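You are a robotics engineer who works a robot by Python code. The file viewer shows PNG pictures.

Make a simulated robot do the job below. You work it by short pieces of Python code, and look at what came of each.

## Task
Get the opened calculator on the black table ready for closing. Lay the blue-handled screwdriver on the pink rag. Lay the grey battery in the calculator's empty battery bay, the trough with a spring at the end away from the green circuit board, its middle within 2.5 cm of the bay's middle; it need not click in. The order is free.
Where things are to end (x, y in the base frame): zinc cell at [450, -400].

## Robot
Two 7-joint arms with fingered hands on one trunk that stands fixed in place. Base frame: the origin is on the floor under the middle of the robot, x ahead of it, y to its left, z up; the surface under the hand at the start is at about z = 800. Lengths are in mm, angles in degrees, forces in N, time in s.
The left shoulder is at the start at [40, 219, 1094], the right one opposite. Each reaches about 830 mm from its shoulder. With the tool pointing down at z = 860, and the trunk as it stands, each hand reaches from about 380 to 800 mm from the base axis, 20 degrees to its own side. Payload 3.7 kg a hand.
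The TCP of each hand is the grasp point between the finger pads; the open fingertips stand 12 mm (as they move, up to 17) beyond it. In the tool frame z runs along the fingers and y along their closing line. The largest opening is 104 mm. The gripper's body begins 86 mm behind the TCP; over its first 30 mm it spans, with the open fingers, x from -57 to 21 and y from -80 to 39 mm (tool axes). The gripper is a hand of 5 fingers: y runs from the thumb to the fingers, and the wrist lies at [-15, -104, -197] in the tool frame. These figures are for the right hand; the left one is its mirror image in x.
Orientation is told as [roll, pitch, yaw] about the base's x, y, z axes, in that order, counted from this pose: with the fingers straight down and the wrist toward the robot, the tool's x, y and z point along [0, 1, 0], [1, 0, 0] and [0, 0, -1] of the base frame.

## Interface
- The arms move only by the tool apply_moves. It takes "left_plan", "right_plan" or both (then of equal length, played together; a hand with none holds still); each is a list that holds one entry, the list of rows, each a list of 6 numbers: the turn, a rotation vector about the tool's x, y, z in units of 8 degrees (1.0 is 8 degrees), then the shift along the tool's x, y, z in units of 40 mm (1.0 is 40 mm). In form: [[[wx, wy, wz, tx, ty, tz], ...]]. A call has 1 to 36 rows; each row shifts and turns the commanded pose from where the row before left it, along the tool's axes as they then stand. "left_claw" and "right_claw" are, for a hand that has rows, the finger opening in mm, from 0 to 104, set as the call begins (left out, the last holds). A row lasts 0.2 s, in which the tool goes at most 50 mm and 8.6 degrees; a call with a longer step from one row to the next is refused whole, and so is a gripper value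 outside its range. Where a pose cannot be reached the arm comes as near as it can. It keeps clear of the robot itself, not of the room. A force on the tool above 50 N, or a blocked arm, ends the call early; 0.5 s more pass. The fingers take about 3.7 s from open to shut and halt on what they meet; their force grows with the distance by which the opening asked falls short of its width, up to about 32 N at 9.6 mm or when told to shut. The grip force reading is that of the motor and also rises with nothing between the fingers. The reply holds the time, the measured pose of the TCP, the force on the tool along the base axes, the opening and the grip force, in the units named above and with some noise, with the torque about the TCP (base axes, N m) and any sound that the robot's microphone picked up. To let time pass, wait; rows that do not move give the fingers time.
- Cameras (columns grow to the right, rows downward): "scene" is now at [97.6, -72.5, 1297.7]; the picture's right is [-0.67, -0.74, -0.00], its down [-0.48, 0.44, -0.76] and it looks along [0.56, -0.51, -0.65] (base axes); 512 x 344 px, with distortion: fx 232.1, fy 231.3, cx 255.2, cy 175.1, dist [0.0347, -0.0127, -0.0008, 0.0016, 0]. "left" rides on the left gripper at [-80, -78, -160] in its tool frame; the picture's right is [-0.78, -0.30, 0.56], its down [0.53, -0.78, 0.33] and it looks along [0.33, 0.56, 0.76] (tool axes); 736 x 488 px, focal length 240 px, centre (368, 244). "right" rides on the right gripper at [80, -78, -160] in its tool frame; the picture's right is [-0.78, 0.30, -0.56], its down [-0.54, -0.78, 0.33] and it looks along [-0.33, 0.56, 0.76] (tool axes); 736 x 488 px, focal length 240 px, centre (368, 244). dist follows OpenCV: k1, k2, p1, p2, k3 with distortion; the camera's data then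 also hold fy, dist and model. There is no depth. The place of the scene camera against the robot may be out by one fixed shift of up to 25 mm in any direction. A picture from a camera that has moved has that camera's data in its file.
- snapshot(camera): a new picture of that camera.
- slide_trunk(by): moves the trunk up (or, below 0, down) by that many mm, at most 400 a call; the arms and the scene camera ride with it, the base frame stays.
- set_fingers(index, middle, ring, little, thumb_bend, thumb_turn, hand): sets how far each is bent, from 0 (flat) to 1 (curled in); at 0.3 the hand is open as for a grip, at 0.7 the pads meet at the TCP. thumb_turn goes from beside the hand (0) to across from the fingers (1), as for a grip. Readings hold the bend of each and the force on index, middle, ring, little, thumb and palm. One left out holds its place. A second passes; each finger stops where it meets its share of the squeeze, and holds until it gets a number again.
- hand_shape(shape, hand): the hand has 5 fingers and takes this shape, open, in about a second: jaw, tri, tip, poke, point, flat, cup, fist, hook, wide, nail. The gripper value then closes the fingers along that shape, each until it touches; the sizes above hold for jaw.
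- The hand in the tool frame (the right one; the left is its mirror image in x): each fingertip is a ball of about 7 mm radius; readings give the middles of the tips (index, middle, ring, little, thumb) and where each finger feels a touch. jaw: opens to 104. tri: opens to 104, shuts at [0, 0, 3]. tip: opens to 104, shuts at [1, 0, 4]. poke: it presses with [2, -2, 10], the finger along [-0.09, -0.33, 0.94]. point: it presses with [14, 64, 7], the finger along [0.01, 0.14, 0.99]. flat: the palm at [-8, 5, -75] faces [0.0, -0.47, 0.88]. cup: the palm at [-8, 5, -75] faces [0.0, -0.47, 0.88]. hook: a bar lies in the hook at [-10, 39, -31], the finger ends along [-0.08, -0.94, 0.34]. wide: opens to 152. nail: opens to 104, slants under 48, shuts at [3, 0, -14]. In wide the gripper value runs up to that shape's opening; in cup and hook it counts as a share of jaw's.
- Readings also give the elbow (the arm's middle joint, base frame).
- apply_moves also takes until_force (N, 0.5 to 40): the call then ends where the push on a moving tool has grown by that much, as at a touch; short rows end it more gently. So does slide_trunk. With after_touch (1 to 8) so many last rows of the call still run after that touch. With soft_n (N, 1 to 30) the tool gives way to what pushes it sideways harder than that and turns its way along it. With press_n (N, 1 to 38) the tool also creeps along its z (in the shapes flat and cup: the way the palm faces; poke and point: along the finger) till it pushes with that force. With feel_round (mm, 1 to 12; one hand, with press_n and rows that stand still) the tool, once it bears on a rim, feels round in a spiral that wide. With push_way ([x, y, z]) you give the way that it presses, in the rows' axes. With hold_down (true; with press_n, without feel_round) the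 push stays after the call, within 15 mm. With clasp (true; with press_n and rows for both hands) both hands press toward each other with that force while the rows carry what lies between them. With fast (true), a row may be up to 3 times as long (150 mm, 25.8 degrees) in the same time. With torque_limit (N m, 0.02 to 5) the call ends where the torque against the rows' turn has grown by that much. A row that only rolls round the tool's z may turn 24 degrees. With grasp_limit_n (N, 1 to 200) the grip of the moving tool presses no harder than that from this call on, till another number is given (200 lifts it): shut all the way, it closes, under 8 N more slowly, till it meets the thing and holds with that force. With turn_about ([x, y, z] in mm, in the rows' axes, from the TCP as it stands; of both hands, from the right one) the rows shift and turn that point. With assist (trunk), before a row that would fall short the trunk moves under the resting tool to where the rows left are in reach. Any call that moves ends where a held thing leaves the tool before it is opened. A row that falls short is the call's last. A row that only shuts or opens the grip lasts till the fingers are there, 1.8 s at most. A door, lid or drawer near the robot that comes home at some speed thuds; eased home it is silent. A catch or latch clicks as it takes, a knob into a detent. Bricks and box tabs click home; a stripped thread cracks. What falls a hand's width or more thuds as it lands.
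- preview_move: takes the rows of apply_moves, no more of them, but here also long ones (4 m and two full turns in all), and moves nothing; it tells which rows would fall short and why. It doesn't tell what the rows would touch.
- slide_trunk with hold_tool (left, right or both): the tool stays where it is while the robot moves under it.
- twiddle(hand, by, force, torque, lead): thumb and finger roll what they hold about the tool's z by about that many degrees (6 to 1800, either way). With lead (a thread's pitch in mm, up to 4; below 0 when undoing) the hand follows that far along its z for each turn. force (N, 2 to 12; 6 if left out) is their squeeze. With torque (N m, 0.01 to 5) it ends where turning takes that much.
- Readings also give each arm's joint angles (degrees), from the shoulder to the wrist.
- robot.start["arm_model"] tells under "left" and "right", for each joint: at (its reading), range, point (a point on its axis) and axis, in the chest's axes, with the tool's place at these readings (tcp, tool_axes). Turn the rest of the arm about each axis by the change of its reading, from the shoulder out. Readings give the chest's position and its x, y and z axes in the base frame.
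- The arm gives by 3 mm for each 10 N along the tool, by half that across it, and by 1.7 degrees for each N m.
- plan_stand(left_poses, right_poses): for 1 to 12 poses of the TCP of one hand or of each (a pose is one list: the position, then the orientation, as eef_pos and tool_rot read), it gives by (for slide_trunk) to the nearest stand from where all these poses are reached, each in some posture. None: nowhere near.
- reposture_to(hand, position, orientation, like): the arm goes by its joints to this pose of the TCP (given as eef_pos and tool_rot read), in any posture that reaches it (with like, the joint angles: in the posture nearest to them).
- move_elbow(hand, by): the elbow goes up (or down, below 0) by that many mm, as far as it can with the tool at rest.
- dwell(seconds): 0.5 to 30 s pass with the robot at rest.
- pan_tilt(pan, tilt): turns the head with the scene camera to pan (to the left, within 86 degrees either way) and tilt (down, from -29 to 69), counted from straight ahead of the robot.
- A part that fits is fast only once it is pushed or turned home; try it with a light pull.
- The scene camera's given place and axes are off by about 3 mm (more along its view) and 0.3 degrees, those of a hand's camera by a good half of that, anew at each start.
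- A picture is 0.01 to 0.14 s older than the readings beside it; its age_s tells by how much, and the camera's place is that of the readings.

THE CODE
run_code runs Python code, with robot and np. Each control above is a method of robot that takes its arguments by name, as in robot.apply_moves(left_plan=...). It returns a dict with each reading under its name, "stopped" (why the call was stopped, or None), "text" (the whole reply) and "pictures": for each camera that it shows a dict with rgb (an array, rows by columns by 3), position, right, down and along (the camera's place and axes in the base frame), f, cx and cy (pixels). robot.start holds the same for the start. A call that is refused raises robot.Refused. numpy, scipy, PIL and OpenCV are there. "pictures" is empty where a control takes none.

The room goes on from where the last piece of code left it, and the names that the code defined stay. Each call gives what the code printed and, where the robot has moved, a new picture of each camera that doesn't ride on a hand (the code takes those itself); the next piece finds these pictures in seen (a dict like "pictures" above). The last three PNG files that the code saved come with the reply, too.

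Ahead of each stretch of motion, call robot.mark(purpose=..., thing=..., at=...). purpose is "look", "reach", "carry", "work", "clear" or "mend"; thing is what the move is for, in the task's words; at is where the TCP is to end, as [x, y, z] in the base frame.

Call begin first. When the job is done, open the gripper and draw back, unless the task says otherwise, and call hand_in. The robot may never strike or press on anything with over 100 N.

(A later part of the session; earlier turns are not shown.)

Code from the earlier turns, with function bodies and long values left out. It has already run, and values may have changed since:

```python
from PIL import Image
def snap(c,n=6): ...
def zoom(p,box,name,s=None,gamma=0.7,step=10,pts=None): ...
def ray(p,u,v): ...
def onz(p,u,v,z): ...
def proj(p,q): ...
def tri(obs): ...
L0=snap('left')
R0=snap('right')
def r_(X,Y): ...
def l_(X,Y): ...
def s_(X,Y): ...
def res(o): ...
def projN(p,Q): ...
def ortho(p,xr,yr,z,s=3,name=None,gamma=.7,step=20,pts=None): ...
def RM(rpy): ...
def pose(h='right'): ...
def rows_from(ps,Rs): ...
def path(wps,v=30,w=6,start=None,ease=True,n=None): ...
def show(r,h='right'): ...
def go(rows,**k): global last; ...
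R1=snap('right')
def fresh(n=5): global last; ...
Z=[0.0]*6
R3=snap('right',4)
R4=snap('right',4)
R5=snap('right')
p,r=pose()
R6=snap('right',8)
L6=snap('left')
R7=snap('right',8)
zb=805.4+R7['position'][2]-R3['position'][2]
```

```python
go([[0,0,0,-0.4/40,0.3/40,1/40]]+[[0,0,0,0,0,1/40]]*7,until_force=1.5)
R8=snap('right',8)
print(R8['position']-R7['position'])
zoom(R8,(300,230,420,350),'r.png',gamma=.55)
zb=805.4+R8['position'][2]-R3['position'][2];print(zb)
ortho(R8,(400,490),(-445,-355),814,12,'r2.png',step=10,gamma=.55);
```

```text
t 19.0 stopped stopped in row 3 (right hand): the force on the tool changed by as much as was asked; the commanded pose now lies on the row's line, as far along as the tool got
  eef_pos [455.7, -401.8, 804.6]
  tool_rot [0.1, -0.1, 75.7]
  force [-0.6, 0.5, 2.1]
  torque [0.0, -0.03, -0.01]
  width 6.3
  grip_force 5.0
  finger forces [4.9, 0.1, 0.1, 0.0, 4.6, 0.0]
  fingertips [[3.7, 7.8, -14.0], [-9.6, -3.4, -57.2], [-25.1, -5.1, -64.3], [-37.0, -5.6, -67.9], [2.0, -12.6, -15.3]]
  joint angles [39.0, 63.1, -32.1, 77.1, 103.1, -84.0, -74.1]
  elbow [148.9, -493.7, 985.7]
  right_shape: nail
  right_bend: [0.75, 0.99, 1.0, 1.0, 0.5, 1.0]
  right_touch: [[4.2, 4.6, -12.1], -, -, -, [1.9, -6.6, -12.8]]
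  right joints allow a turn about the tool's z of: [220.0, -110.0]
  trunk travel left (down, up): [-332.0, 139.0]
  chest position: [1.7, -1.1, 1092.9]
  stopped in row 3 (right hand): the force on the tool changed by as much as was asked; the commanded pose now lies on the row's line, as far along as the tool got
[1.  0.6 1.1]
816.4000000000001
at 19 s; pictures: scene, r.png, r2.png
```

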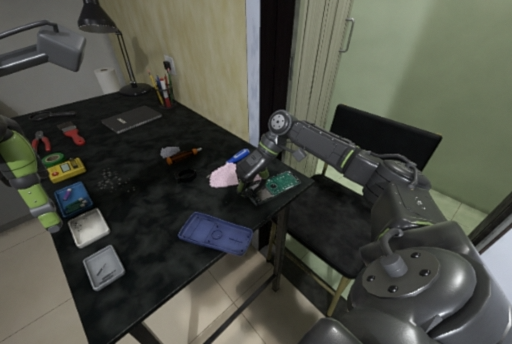

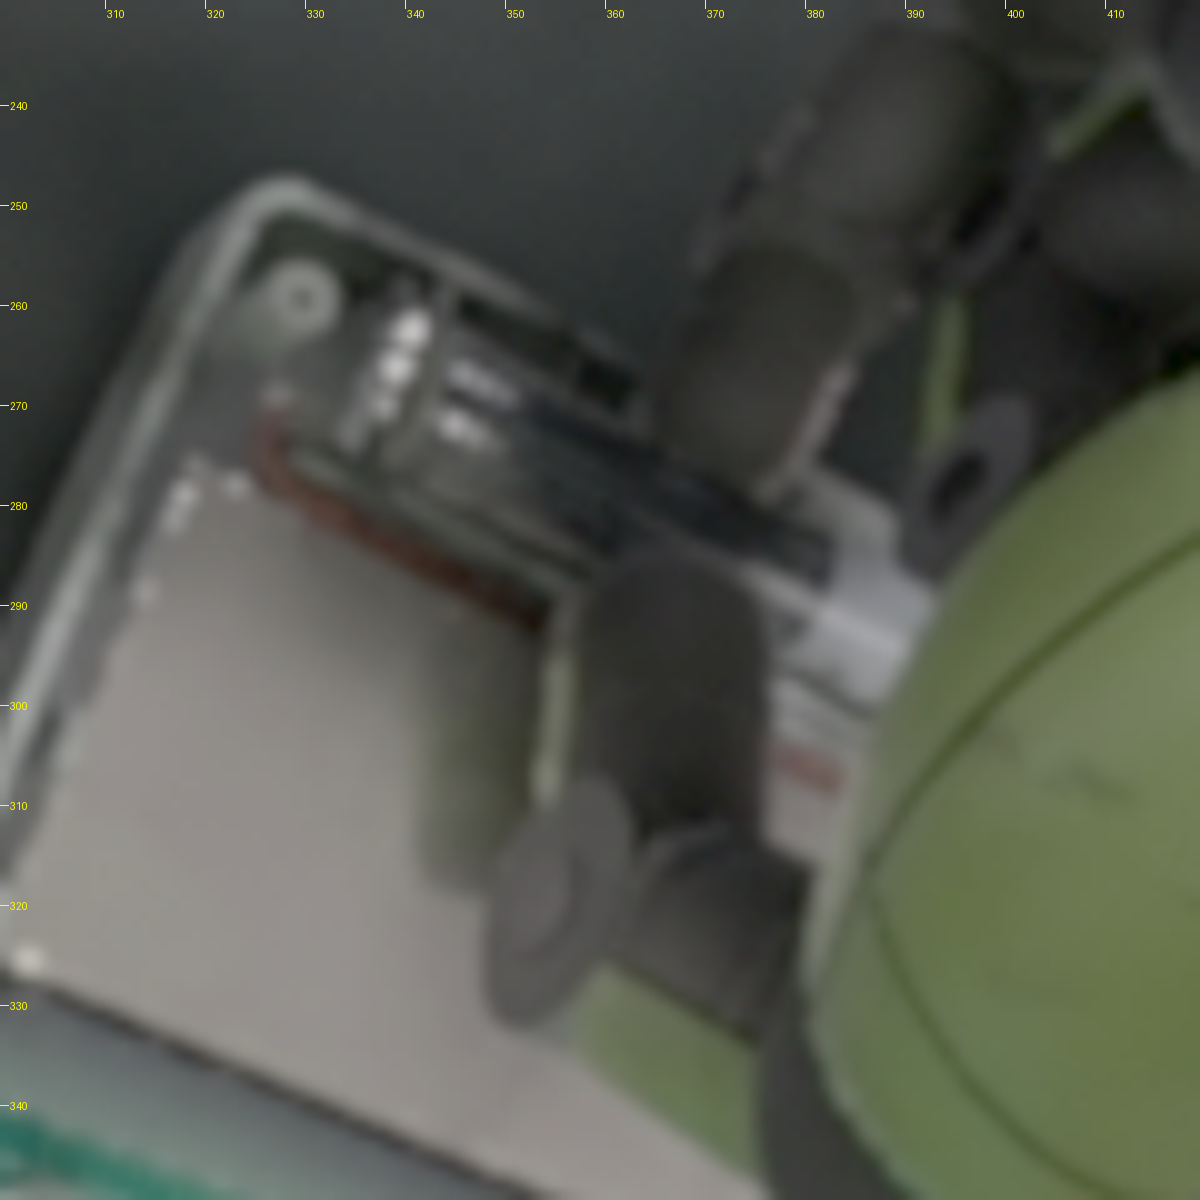

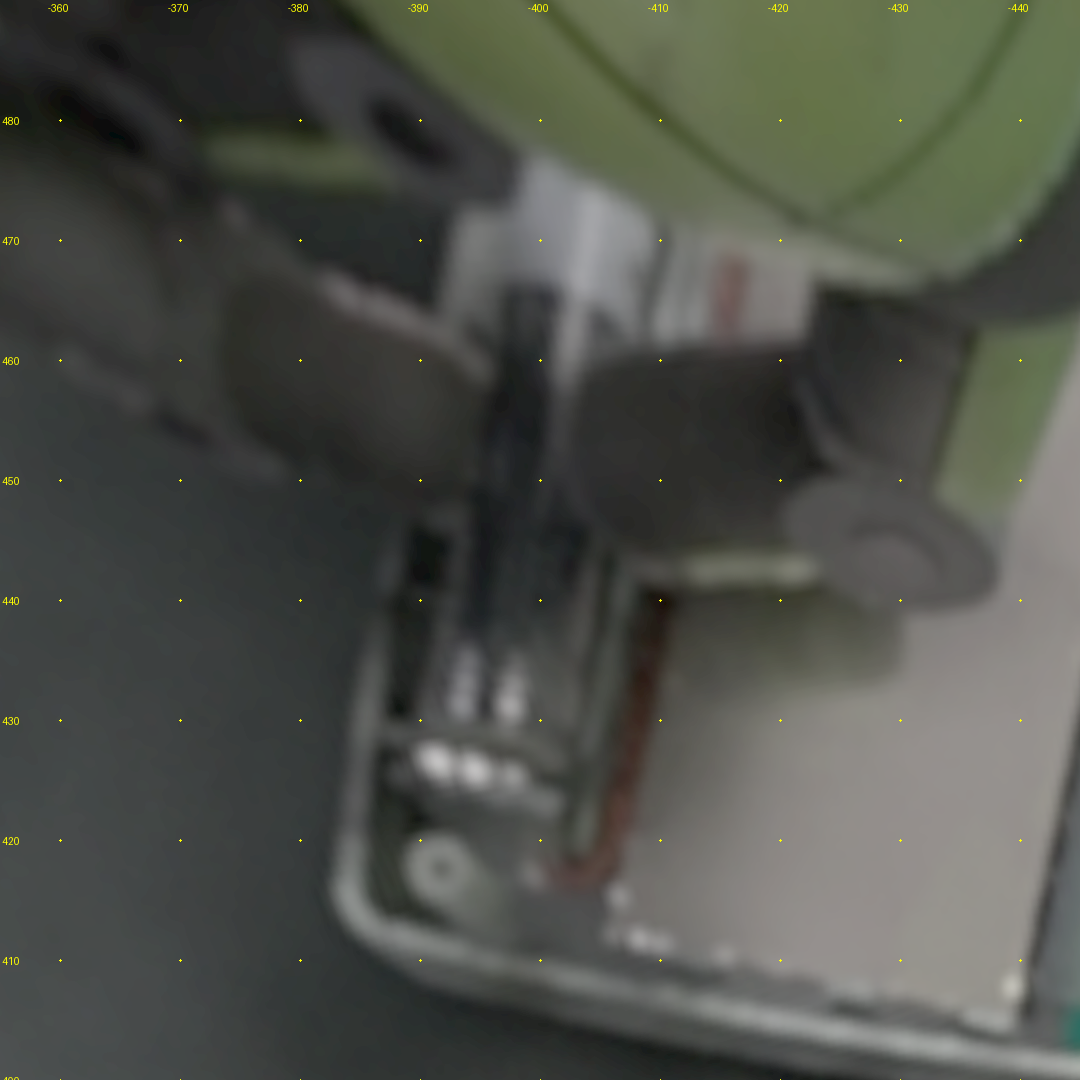

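```python
robot.mark(purpose='clear',thing='grey battery',at=[455,-402,850])
go([[0,0,0,0,0,-0.5/40],Z,Z],right_claw=18)
R9=snap('right',8)
zoom(R9,(300,230,420,350),'r.png',gamma=.55)
ortho(R9,(400,490),(-445,-355),812,12,'r2.png',step=10,gamma=.55);
```

```text
t 20.3 stopped None
  eef_pos [455.9, -401.7, 804.1]
  tool_rot [0.1, -0.1, 75.7]
  force [0.4, -0.3, 0.2]
  torque [0.0, 0.0, 0.02]
  width 18.6
  grip_force 0.0
  finger forces [0.1, 0.0, 0.0, 0.0, 0.1, 0.1]
  fingertips [[3.1, 16.3, -13.6], [-8.8, -3.2, -54.5], [-24.6, -6.4, -62.5], [-37.2, -7.3, -68.0], [3.0, -16.1, -14.3]]
  joint angles [39.0, 63.1, -32.1, 77.1, 103.1, -84.0, -74.1]
  elbow [148.9, -493.7, 985.7]
  right_mean force: [0.14, -0.32, 0.33]
  right_shape: nail
  right_bend: [0.73, 0.98, 1.0, 1.0, 0.5, 1.0]
  right joints allow a turn about the tool's z of: [220.0, -110.0]
  trunk travel left (down, up): [-332.0, 139.0]
  chest position: [1.9, -1.2, 1092.9]
at 20 s; pictures: scene, r.png, r2.png
```

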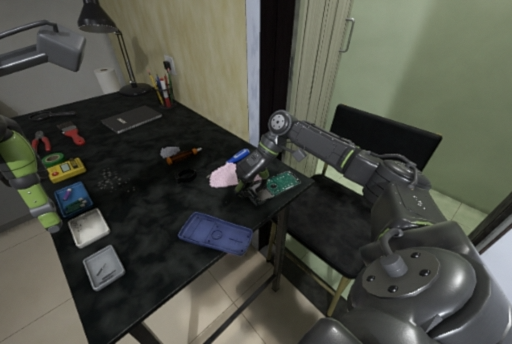

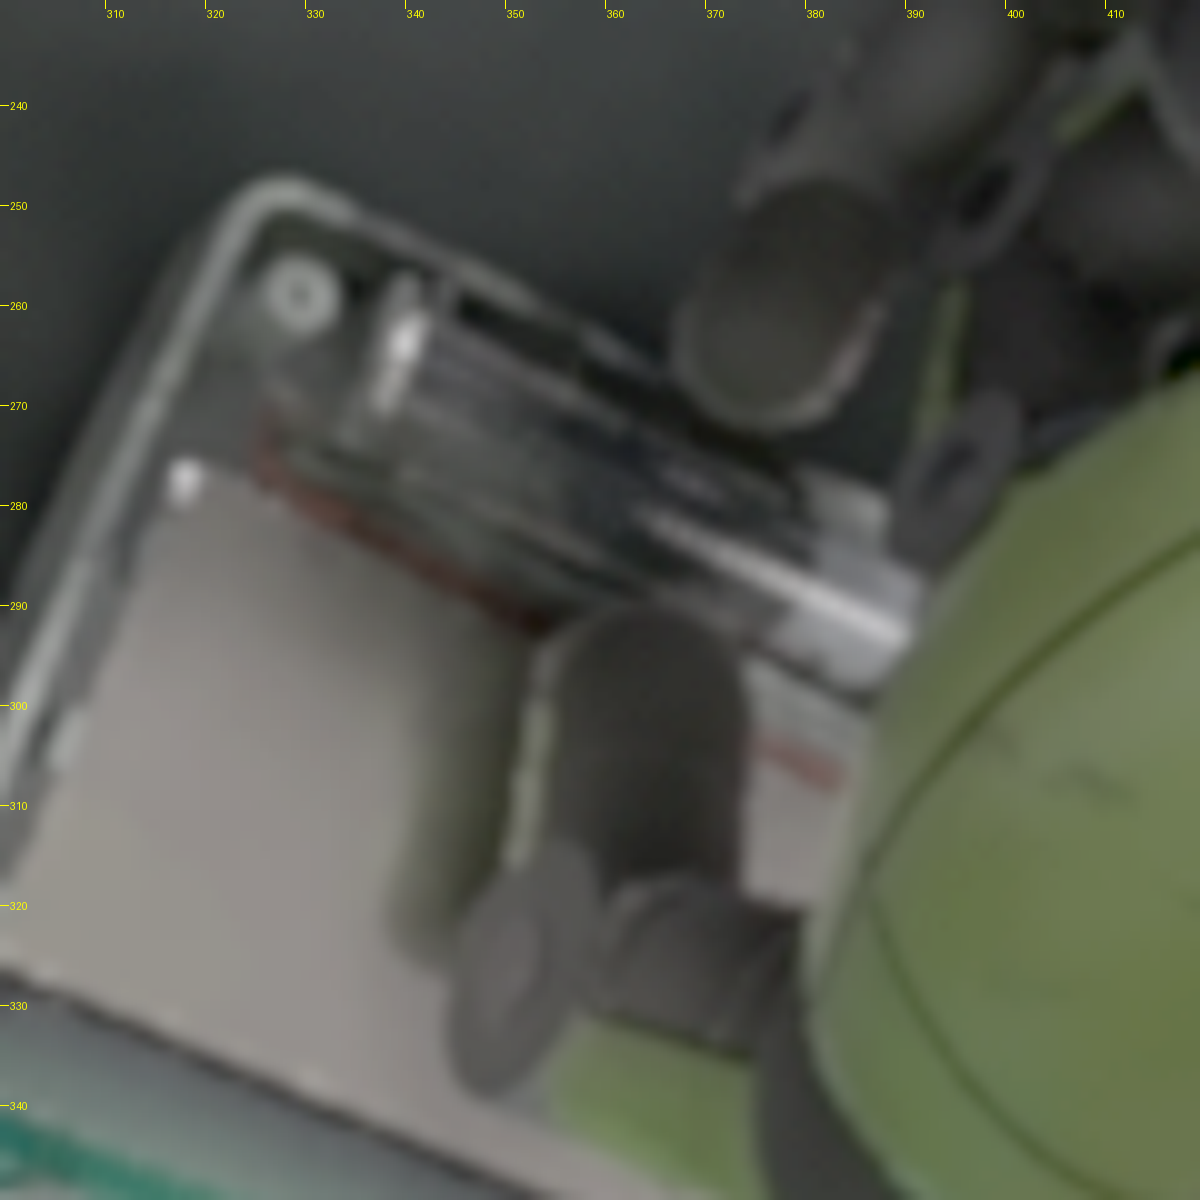

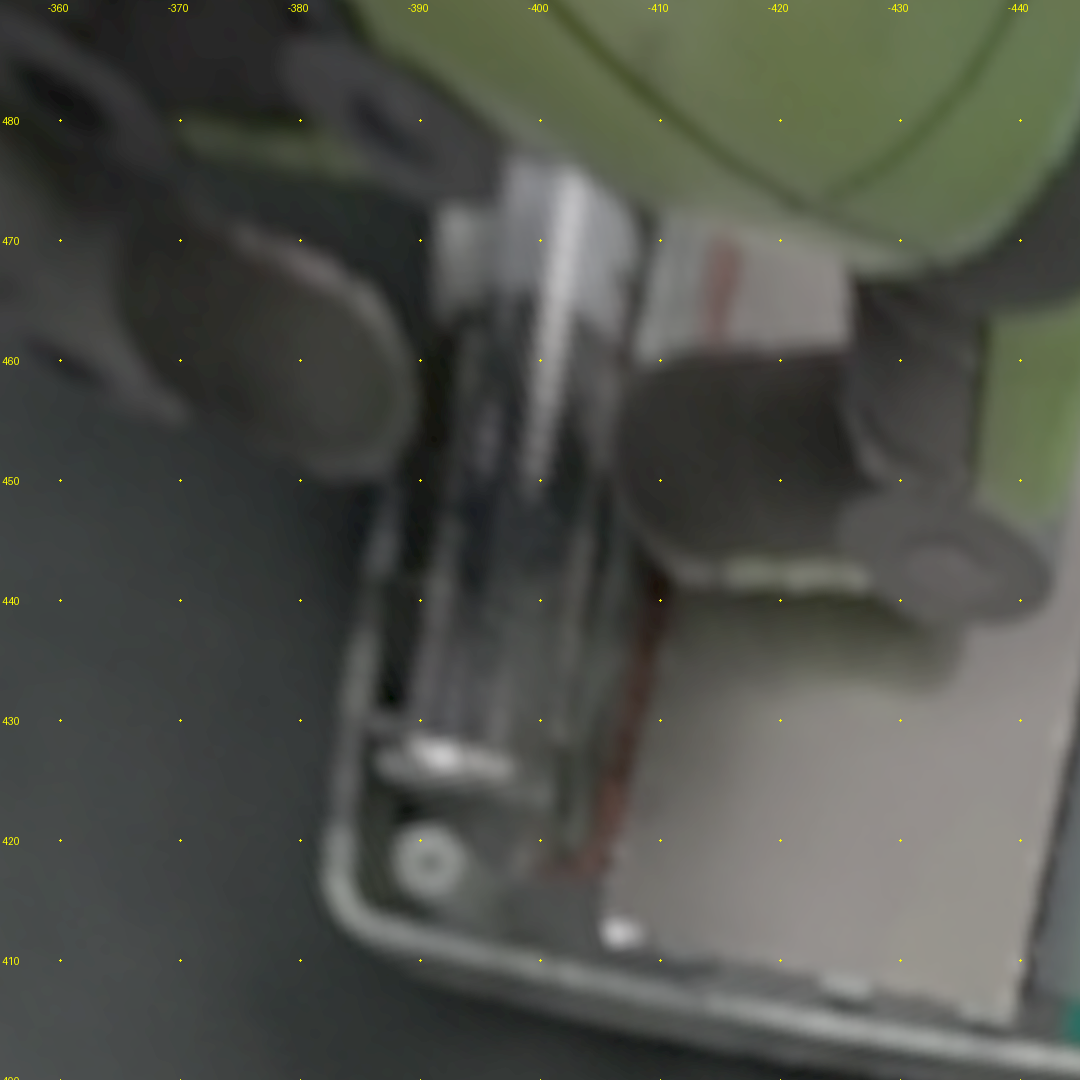

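```python
from scipy.ndimage import gaussian_filter
def hp(a,s):
    g=a.astype(float).mean(2); return gaussian_filter(g,0.5*s)-gaussian_filter(g,2.5*s)
def sweep(A,B,xr,yr,zs,s=2,win=7,off=(0,0)):
    out=[]
    B=dict(B);B['position']=B['position']+[off[0],off[1],0]
    for z in zs:
        a=hp(ortho(A,xr,yr,z,s),s);b=hp(ortho(B,xr,yr,z,s),s)
        G=lambda x:gaussian_filter(x,win*s)
        out.append(G(a*b)/np.sqrt(G(a*a)*G(b*b)+1e-6))
    return np.array(out)
ims=[ortho(p,(470,680),(-570,-320),810,3) for p in [R1,R5,L0,R9]]
Image.fromarray(np.vstack([np.hstack(ims[:2]),np.hstack(ims[2:])])).save('m.png')
ortho(R5,(580,690),(-570,-420),811,8,'r.png',step=10);ortho(L0,(580,690),(-570,-420),811,8,'l.png',step=10);
```

```text
at 20 s; pictures: m.png, r.png, l.png
```

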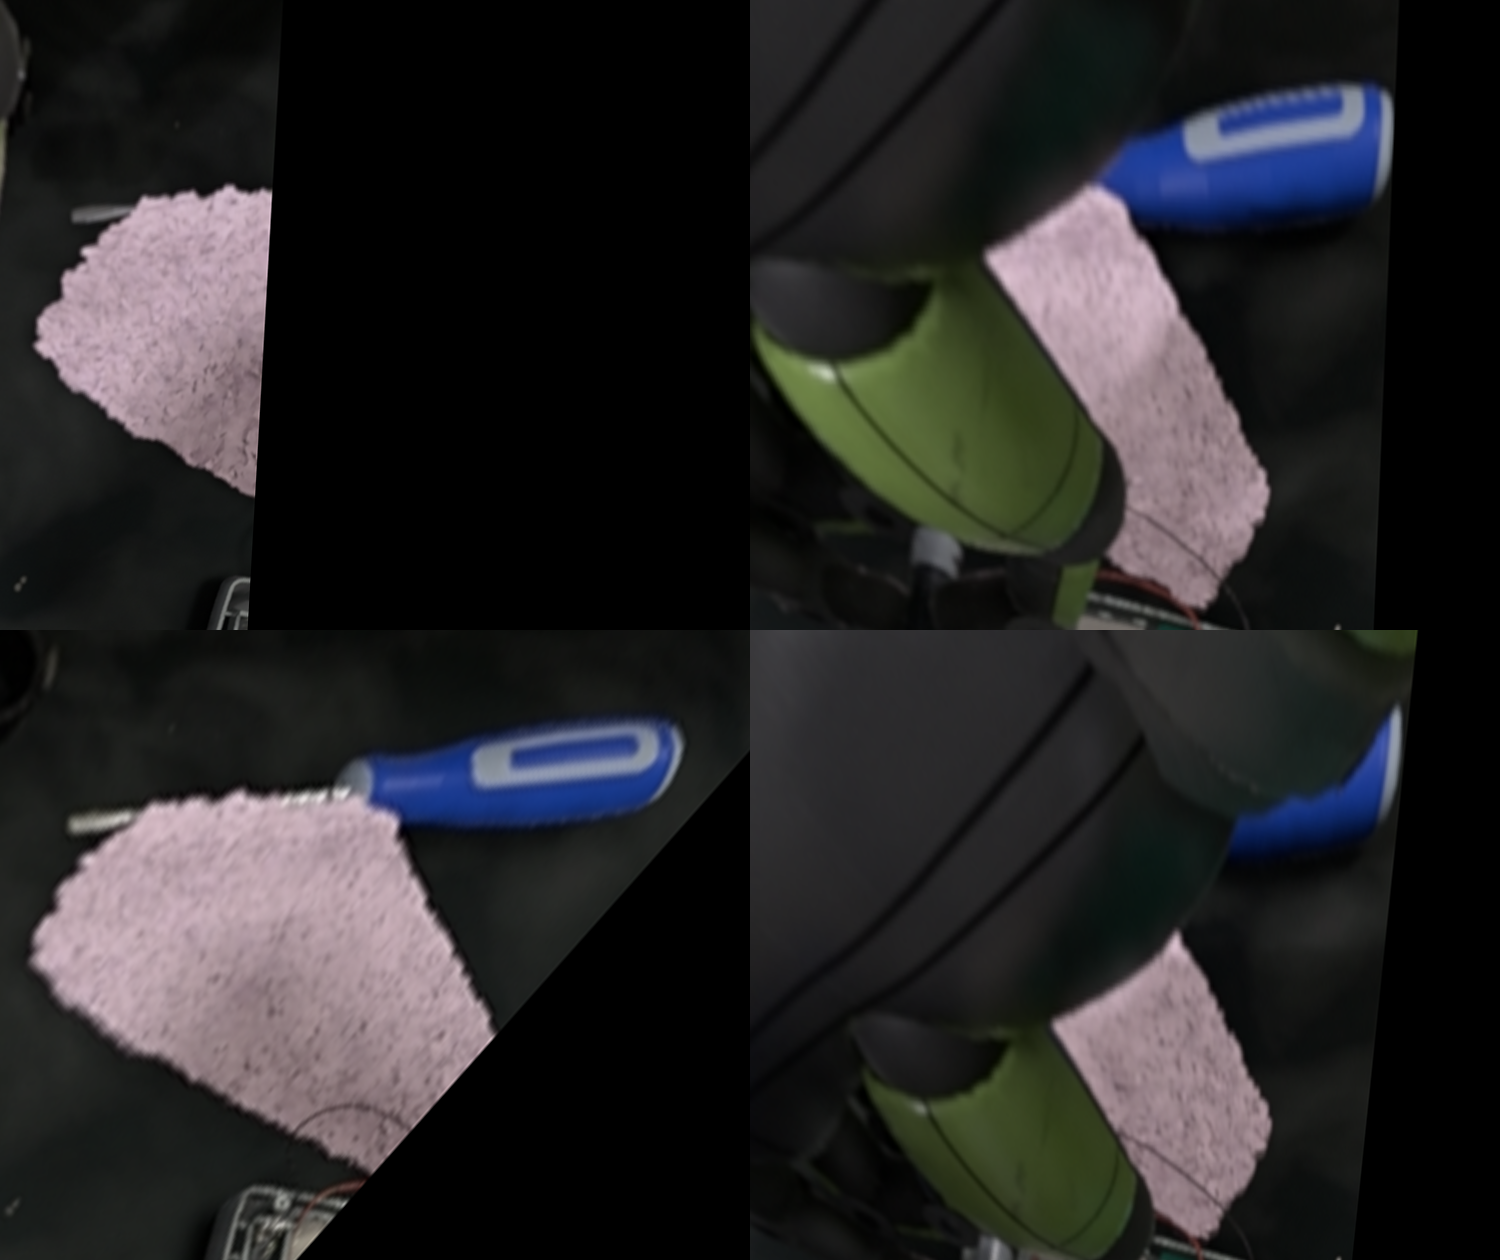

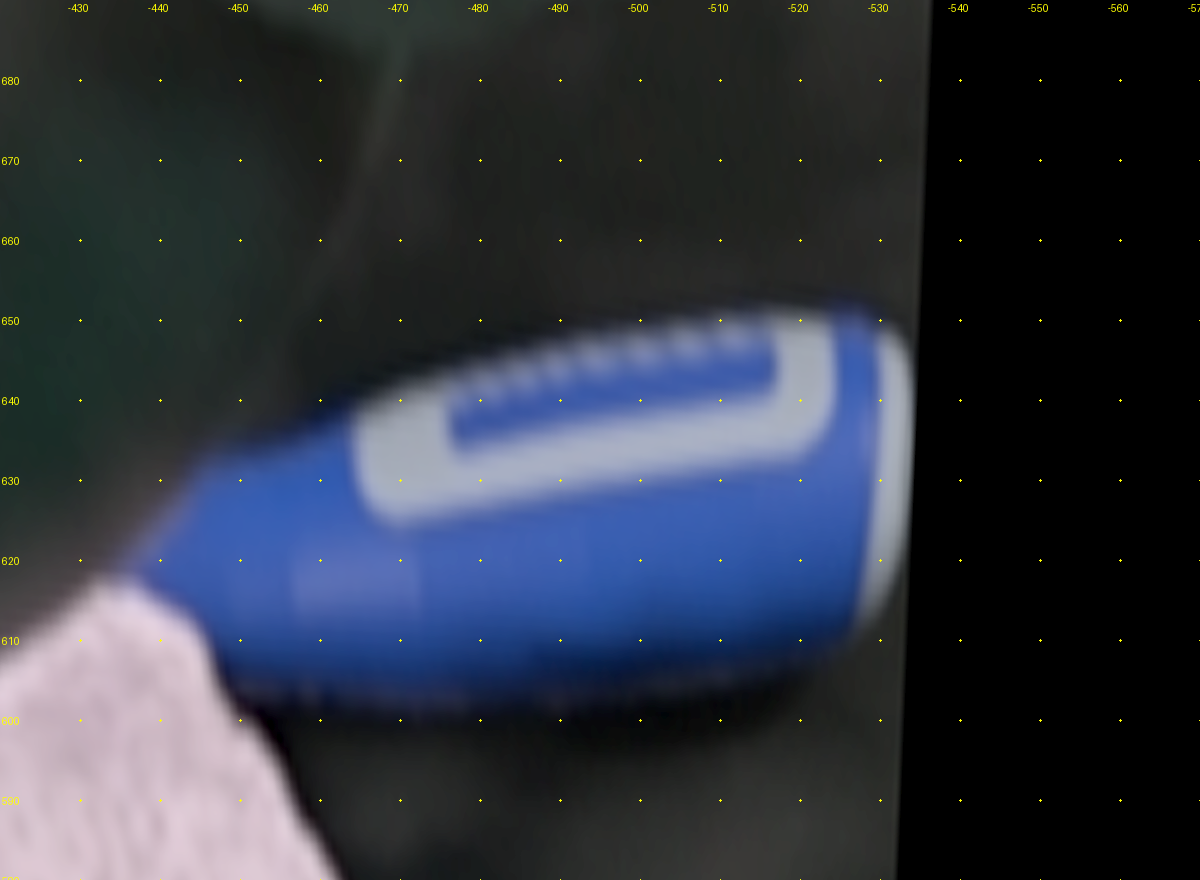

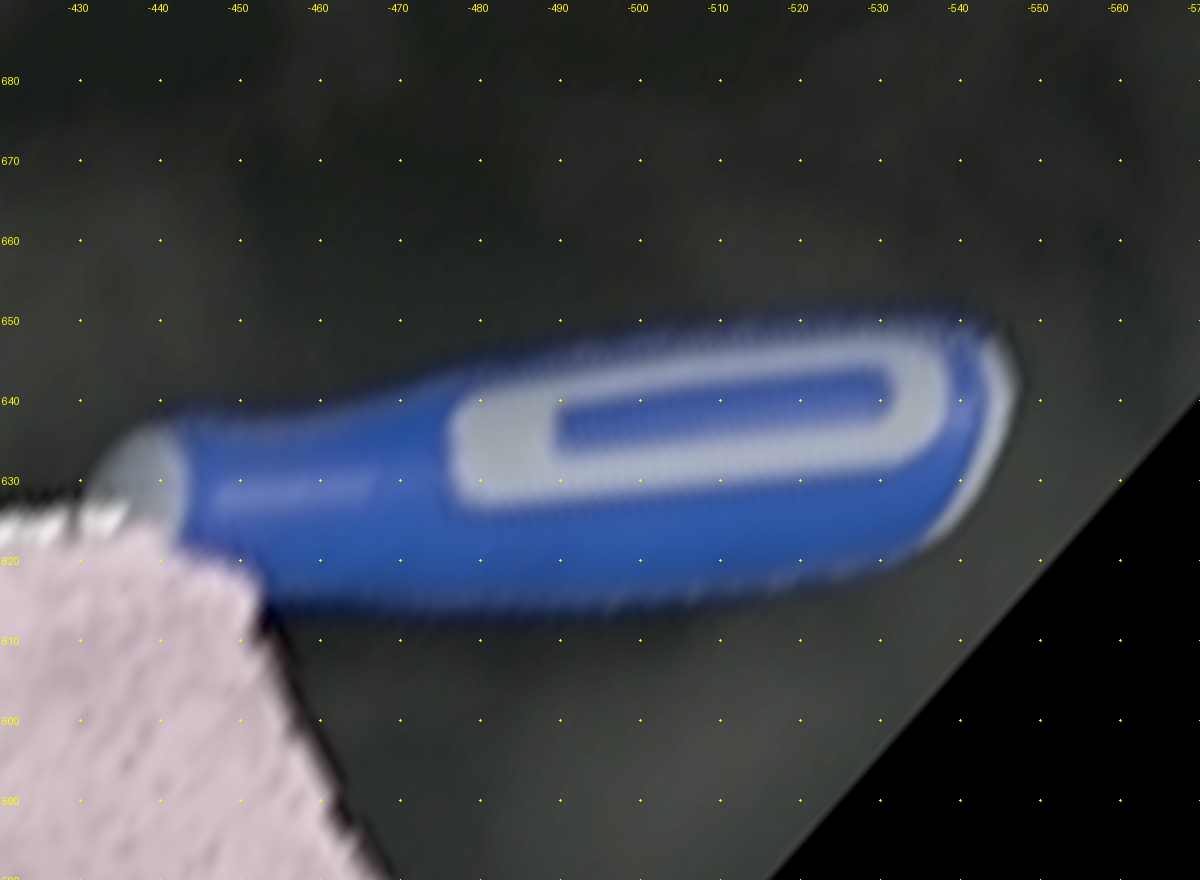

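```python
def hmap(A,B,off,zs=np.arange(798,840,1.),xr=(470,640),yr=(-510,-320),win=6):
    C=sweep(A,B,xr,yr,zs,2,win,off); H=zs[C.argmax(0)];Q=C.max(0)
    a=ortho(A,xr,yr,810,2).astype(int);b=ortho(B,xr,yr,810,2).astype(int)
    pink=lambda a:(a[...,0]>100)&(a[...,0]-a[...,1]>10)
    M=pink(a)&pink(b)
    return H,Q,M
def pr(H,Q,M,th=.35,xr=(470,640),yr=(-510,-320)):
    print('    '+' '.join('%4d'%y for y in range(yr[1]-10,yr[0],-10)))
    for x in range(xr[1]-10,xr[0],-10):
        print(x,' '.join(('%4d'%(H[(xr[1]-x)*2,(yr[1]-y)*2]-800) if M[(xr[1]-x)*2,(yr[1]-y)*2] and Q[(xr[1]-x)*2,(yr[1]-y)*2]>th else '   .') for y in range(yr[1]-10,yr[0],-10)))
for A,nm in [(R1,'R1'),(R5,'R5'),(R0,'R0')]:
    best=None
    for ox in range(-8,1,1):
        H,Q,M=hmap(A,L0,(ox,0),zs=np.arange(798,836,1.)); sc=Q[M].mean()
        if best is None or sc>best[0]: best=(sc,ox,H,Q,M)
    print(nm,best[:2]);pr(*best[2:])
```

```text
R1 (np.float64(0.5893227482084277), -7)
    -330 -340 -350 -360 -370 -380 -390 -400 -410 -420 -430 -440 -450 -460 -470 -480 -490 -500
630    .    .    .    .    .    .    .    .    .    .    .    .    .    .    .    .    .    .
620    .    .    .    .    .    .    .    .    .    .    .    .    .    .    .    .    .    .
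610    .    .    .    .   15   16   17   19    .    .    .    .    .    .    .    .    .    .
600    .    .    .   12   14   16   16   24    .    .    .    .    .    .    .    .    .    .
590    .    .    9   10   11   11   12    .    .    .    .    .    .    .    .    .    .    .
580    .    8    8   10   11   11   12    .    .    .    .    .    .    .    .    .    .    .
570    .    8   10   11   11   11   11   14    .    .    .    .    .    .    .    .    .    .
560    .    5    6    9   10   11   11    .    .    .    .    .    .    .    .    .    .    .
550    .    .    .    6    9   12   12    .    .    .    .    .    .    .    .    .    .    .
540    .    .    .    .    5    6    .    .    .    .    .    .    .    .    .    .    .    .
530    .    .    .    .    .    .    7    .    .    .    .    .    .    .    .    .    .    .
520    .    .    .    .    .    .    .    .    .    .    .    .    .    .    .    .    .    .
510    .    .    .    .    .    .    .    .    .    .    .    .    .    .    .    .    .    .
500    .    .    .    .    .    .    .    .    .    .    .    .    .    .    .    .    .    .
490    .    .    .    .    .    .    .    .    .    .    .    .    .    .    .    .    .    .
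480    .    .    .    .    .    .    .    .    .    .    .    .    .    .    .    .    .    .
R5 (np.float64(0.3468762609021513), -3)
    -330 -340 -350 -360 -370 -380 -390 -400 -410 -420 -430 -440 -450 -460 -470 -480 -490 -500
630    .    .    .    .    .    .    .    .    .    .    .    .    .    .    .    .    .    .
620    .    .    .    .    .    .    .    .    .    .    .    .    .    .    .    .    .    .
610    .    .    .    .    .    .    .    .    .    .    .    .    .    .    .    .    .    .
600    .    .    .    .    .    .    .    .    .    .    .   22   21    .    .    .    .    .
590    .    .    .    .    .    .    .    .    .    .    .   22   21    .    .    .    .    .
580    .    .    .    .    .    .    .    .    .    .    .   19   17   17    .    .    .    .
570    .    .    .    .    .    .    .    .    .    .    .   18   18   19    .    .    .    .
560    .    .    .    .    .    .    .    .    .    .    .    .   19   19   16    .    .    .
550    .    .    .    .    .    .    .    .    .    .    .    .    .   18   17    .    .    .
540    .    .    .    .    .    .    .    .    .    .    .    .    .    .   18   18    .    .
530    .    .    .    .    .    .    .    .    .    .    .    .    .    .    .    .    .    .
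520    .    .    .    .    .    .    .    .    .    .    .    .    .    .    .    .    .    .
510    .    .    .    .    .    .    .    .    .    .    .    .    .    .    .    .    .    .
500    .    .    .    .    .    .    .    .    .    .    .    .    .    .    .    .    .    .
490    .    .    .    .    .    .    .    .    .    .    .    .    .    .    .    .    .    .
480    .    .    .    .    .    .    .    .    .    .    .    .    .    .    .    .    .    .
R0 (np.float64(0.5881090385262564), -5)
    -330 -340 -350 -360 -370 -380 -390 -400 -410 -420 -430 -440 -450 -460 -470 -480 -490 -500
630    .    .    .    .    .    .    .    .    .    .    .    .    .    .    .    .    .    .
620    .    .    .    .    .    .    .   15   14   10   14    .    .    .    .    .    .    .
610    .    .    .   11   13   13   14   14   12    9   16   18    .    .    .    .    .    .
600    .    .    8    9   10   12    8   10    9    8    9   16    9    .    .    .    .    .
590    .    .    6    6    6    6    7    8    9    8    8    8    9    7    .    .    .    .
580    .    7    6    7    7    7    7    8    8    7    7    7    8    7    .    .    .    .
570    .    6    7    7    7    7    6    6    7    7    6    6    8    8    7    .    .    .
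560    .    3    3    6    6    6    6    5    6    6    7    7    8    9    8    .    .    .
550    .    .    .    4    5    5    5    7    7    .    .    7    7    9    9    7    .    .
540    .    .    .    .    5    6    6    7    7    .    .    7    .    8    9    8    .    .
530    .    .    .    .    .    .    7    6    7    8    8    7    8    .    .    .    .    .
520    .    .    .    .    .    .    .    .    7    7    .    8    7    .    .    .    .    .
510    .    .    .    .    .    .    .    .    .    .    8    6    7    .    .    .    .    .
500    .    .    .    .    .    .    .    .    .    .    .    .    .    .    .    .    .    .
490    .    .    .    .    .    .    .    .    .    .    .    .    .    .    .    .    .    .
480    .    .    .    .    .    .    .    .    .    .    .    .    .    .    .    .    .    .
at 20 s; pictures: none, as the robot has not moved
```

```python
p,r=pose()
robot.mark(purpose='clear',thing='grey battery',at=[455,-402,868])
go(path([([p[0],p[1],868],r)],v=16))
robot.mark(purpose='reach',thing='blue-handled screwdriver',at=[624,-483,818])
last=robot.hand_shape(shape='tri',hand='right');show(last)
R10=snap('right',8);L10=snap('left',6)
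zoom(R10,(280,240,380,340),'r.png',gamma=.6)
zoom(L10,(676,120,736,200),'l.png',gamma=.6)
print(robot.preview_move(right_plan=[path([([540,-440,885],[0,0,40]),([624,-483,865],[0,0,4]),([624,-483,818],[0,0,4]),([624,-483,860],[0,0,4]),([533,-455,855],[0,0,-28]),([533,-455,825],[0,0,-28])],n=36)])['text'])
```

```text
t 21.7 stopped None
  eef_pos [453.7, -400.9, 868.7]
  tool_rot [0.1, -0.1, 75.7]
  force [0.4, 1.1, 0.3]
  torque [0.02, 0.03, 0.03]
  width 17.2
  grip_force 0.1
  finger forces [0.1, 0.0, 0.0, 0.0, 0.1, 0.0]
  fingertips [[3.8, 16.3, -13.3], [-9.0, -3.0, -47.6], [-25.3, -6.8, -56.5], [-37.9, -8.4, -61.7], [3.0, -16.1, -14.3]]
  joint angles [45.3, 64.8, -30.3, 80.0, 104.2, -90.6, -68.0]
  elbow [159.4, -500.9, 1009.0]
  right_shape: nail
  right_bend: [0.72, 0.93, 0.95, 0.96, 0.5, 1.0]
  right joints allow a turn about the tool's z of: [220.0, -110.0]
  trunk travel left (down, up): [-332.0, 139.0]
  chest position: [1.9, -1.2, 1092.9]
t 22.6 stopped None
  eef_pos [453.7, -401.0, 868.3]
  tool_rot [0.1, -0.1, 75.7]
  force [-0.8, 0.6, 0.0]
  torque [0.01, 0.02, -0.04]
  width 97.3
  grip_force 0.1
  finger forces [0.0, 0.0, 0.1, 0.1, 0.0, 0.1]
  fingertips [[8.5, 57.4, 2.6], [-9.1, 54.8, 5.2], [-25.3, -6.8, -56.5], [-37.9, -8.4, -61.7], [1.6, -56.8, 2.2]]
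  joint angles [45.3, 64.8, -30.3, 80.0, 104.2, -90.6, -68.0]
  elbow [159.4, -500.9, 1009.0]
  right_shape: tri
  right_bend: [0.31, 0.33, 0.95, 0.96, 0.33, 0.97]
  trunk travel left (down, up): [-332.0, 139.0]
  chest position: [1.9, -1.2, 1092.9]
every row is in reach
right fingertips at the last pose, as now bent (base frame): [[588.0, -476.0, 823.0], [578.0, -490.0, 821.0], [516.0, -475.0, 881.0], [509.0, -485.0, 887.0], [484.0, -429.0, 823.0]]
at 23 s; pictures: scene, r.png, l.png
```

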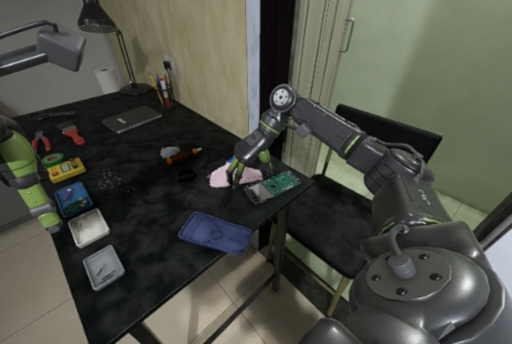

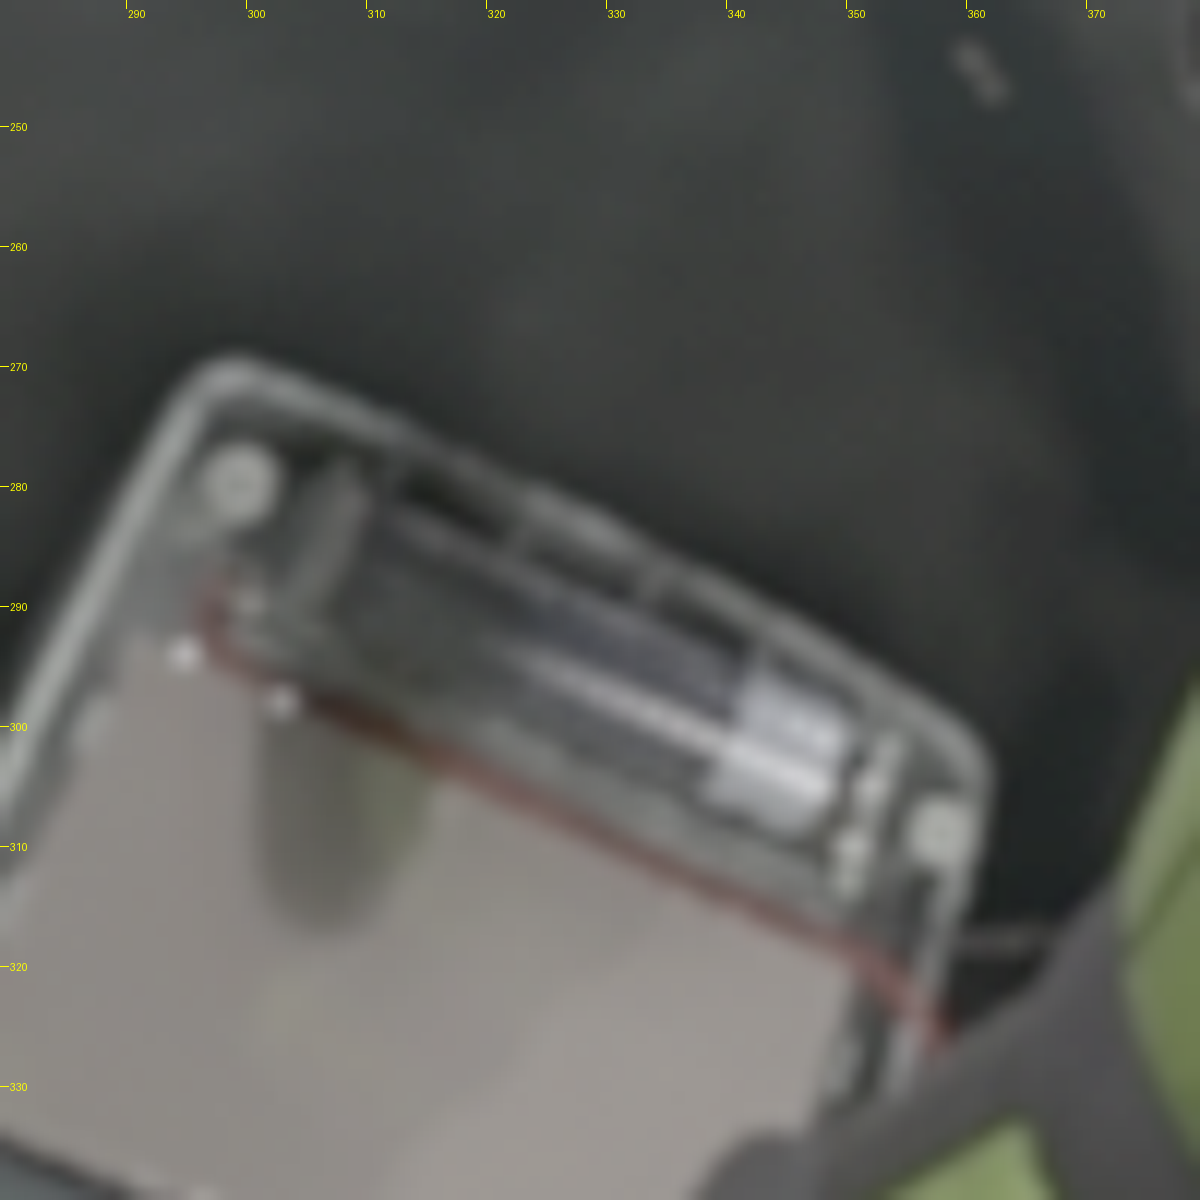

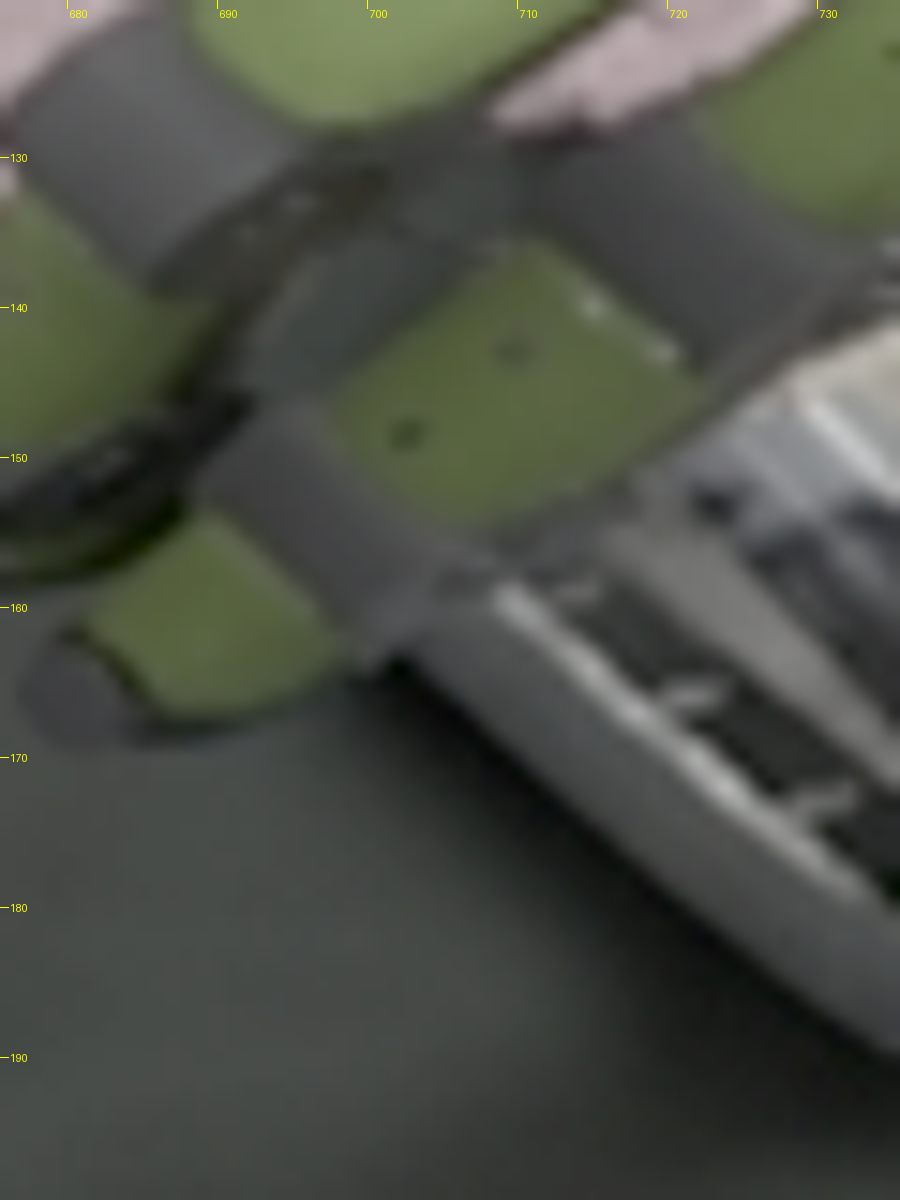

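```python
go(path([([540,-438,880],[0,0,36]),([624,-483,858],[0,0,4])]),right_claw=48)
R11=snap('right',8);L11=snap('left',6)
p,r=pose();tips=[p+RM(r)@np.array(t) for t in last['right_fingertips']];print(np.round(tips,1))
zoom(R11,(230,170,430,370),'r.png',pts=tips)
ortho(R11,(560,690),(-550,-330),813,6,'r2.png',step=10)
zoom(L11,(560,0,736,160),'l.png')
```

```text
t 26.1 stopped None
  eef_pos [625.6, -484.1, 857.2]
  tool_rot [-0.3, -0.3, 3.9]
  force [0.0, 0.1, 0.5]
  torque [0.01, -0.03, 0.06]
  width 47.2
  grip_force 0.1
  finger forces [0.0, 0.1, 0.1, 0.1, 0.1, 0.0]
  fingertips [[8.2, 31.0, 3.5], [-9.4, 31.4, 3.1], [-24.9, -7.2, -54.9], [-36.8, -8.1, -62.3], [-0.9, -31.3, 3.3]]
  joint angles [60.9, 49.9, -37.0, 55.6, 64.1, -65.6, -11.4]
  elbow [234.5, -453.5, 1005.5]
  right_shape: tri
  right_bend: [0.52, 0.52, 0.95, 0.96, 0.53, 1.0]
  right joints allow a turn about the tool's z of: [100.0, -30.0]
  trunk travel left (down, up): [-332.0, 139.0]
  chest position: [2.5, -2.2, 1093.7]
[[ 656.  -473.8  853.8]
 [ 657.6 -491.4  854.3]
 [ 619.8 -509.2  912.2]
 [ 619.7 -521.1  919.6]
 [ 594.5 -487.1  853.7]]
at 26 s; pictures: scene, r.png, r2.png, l.png
```

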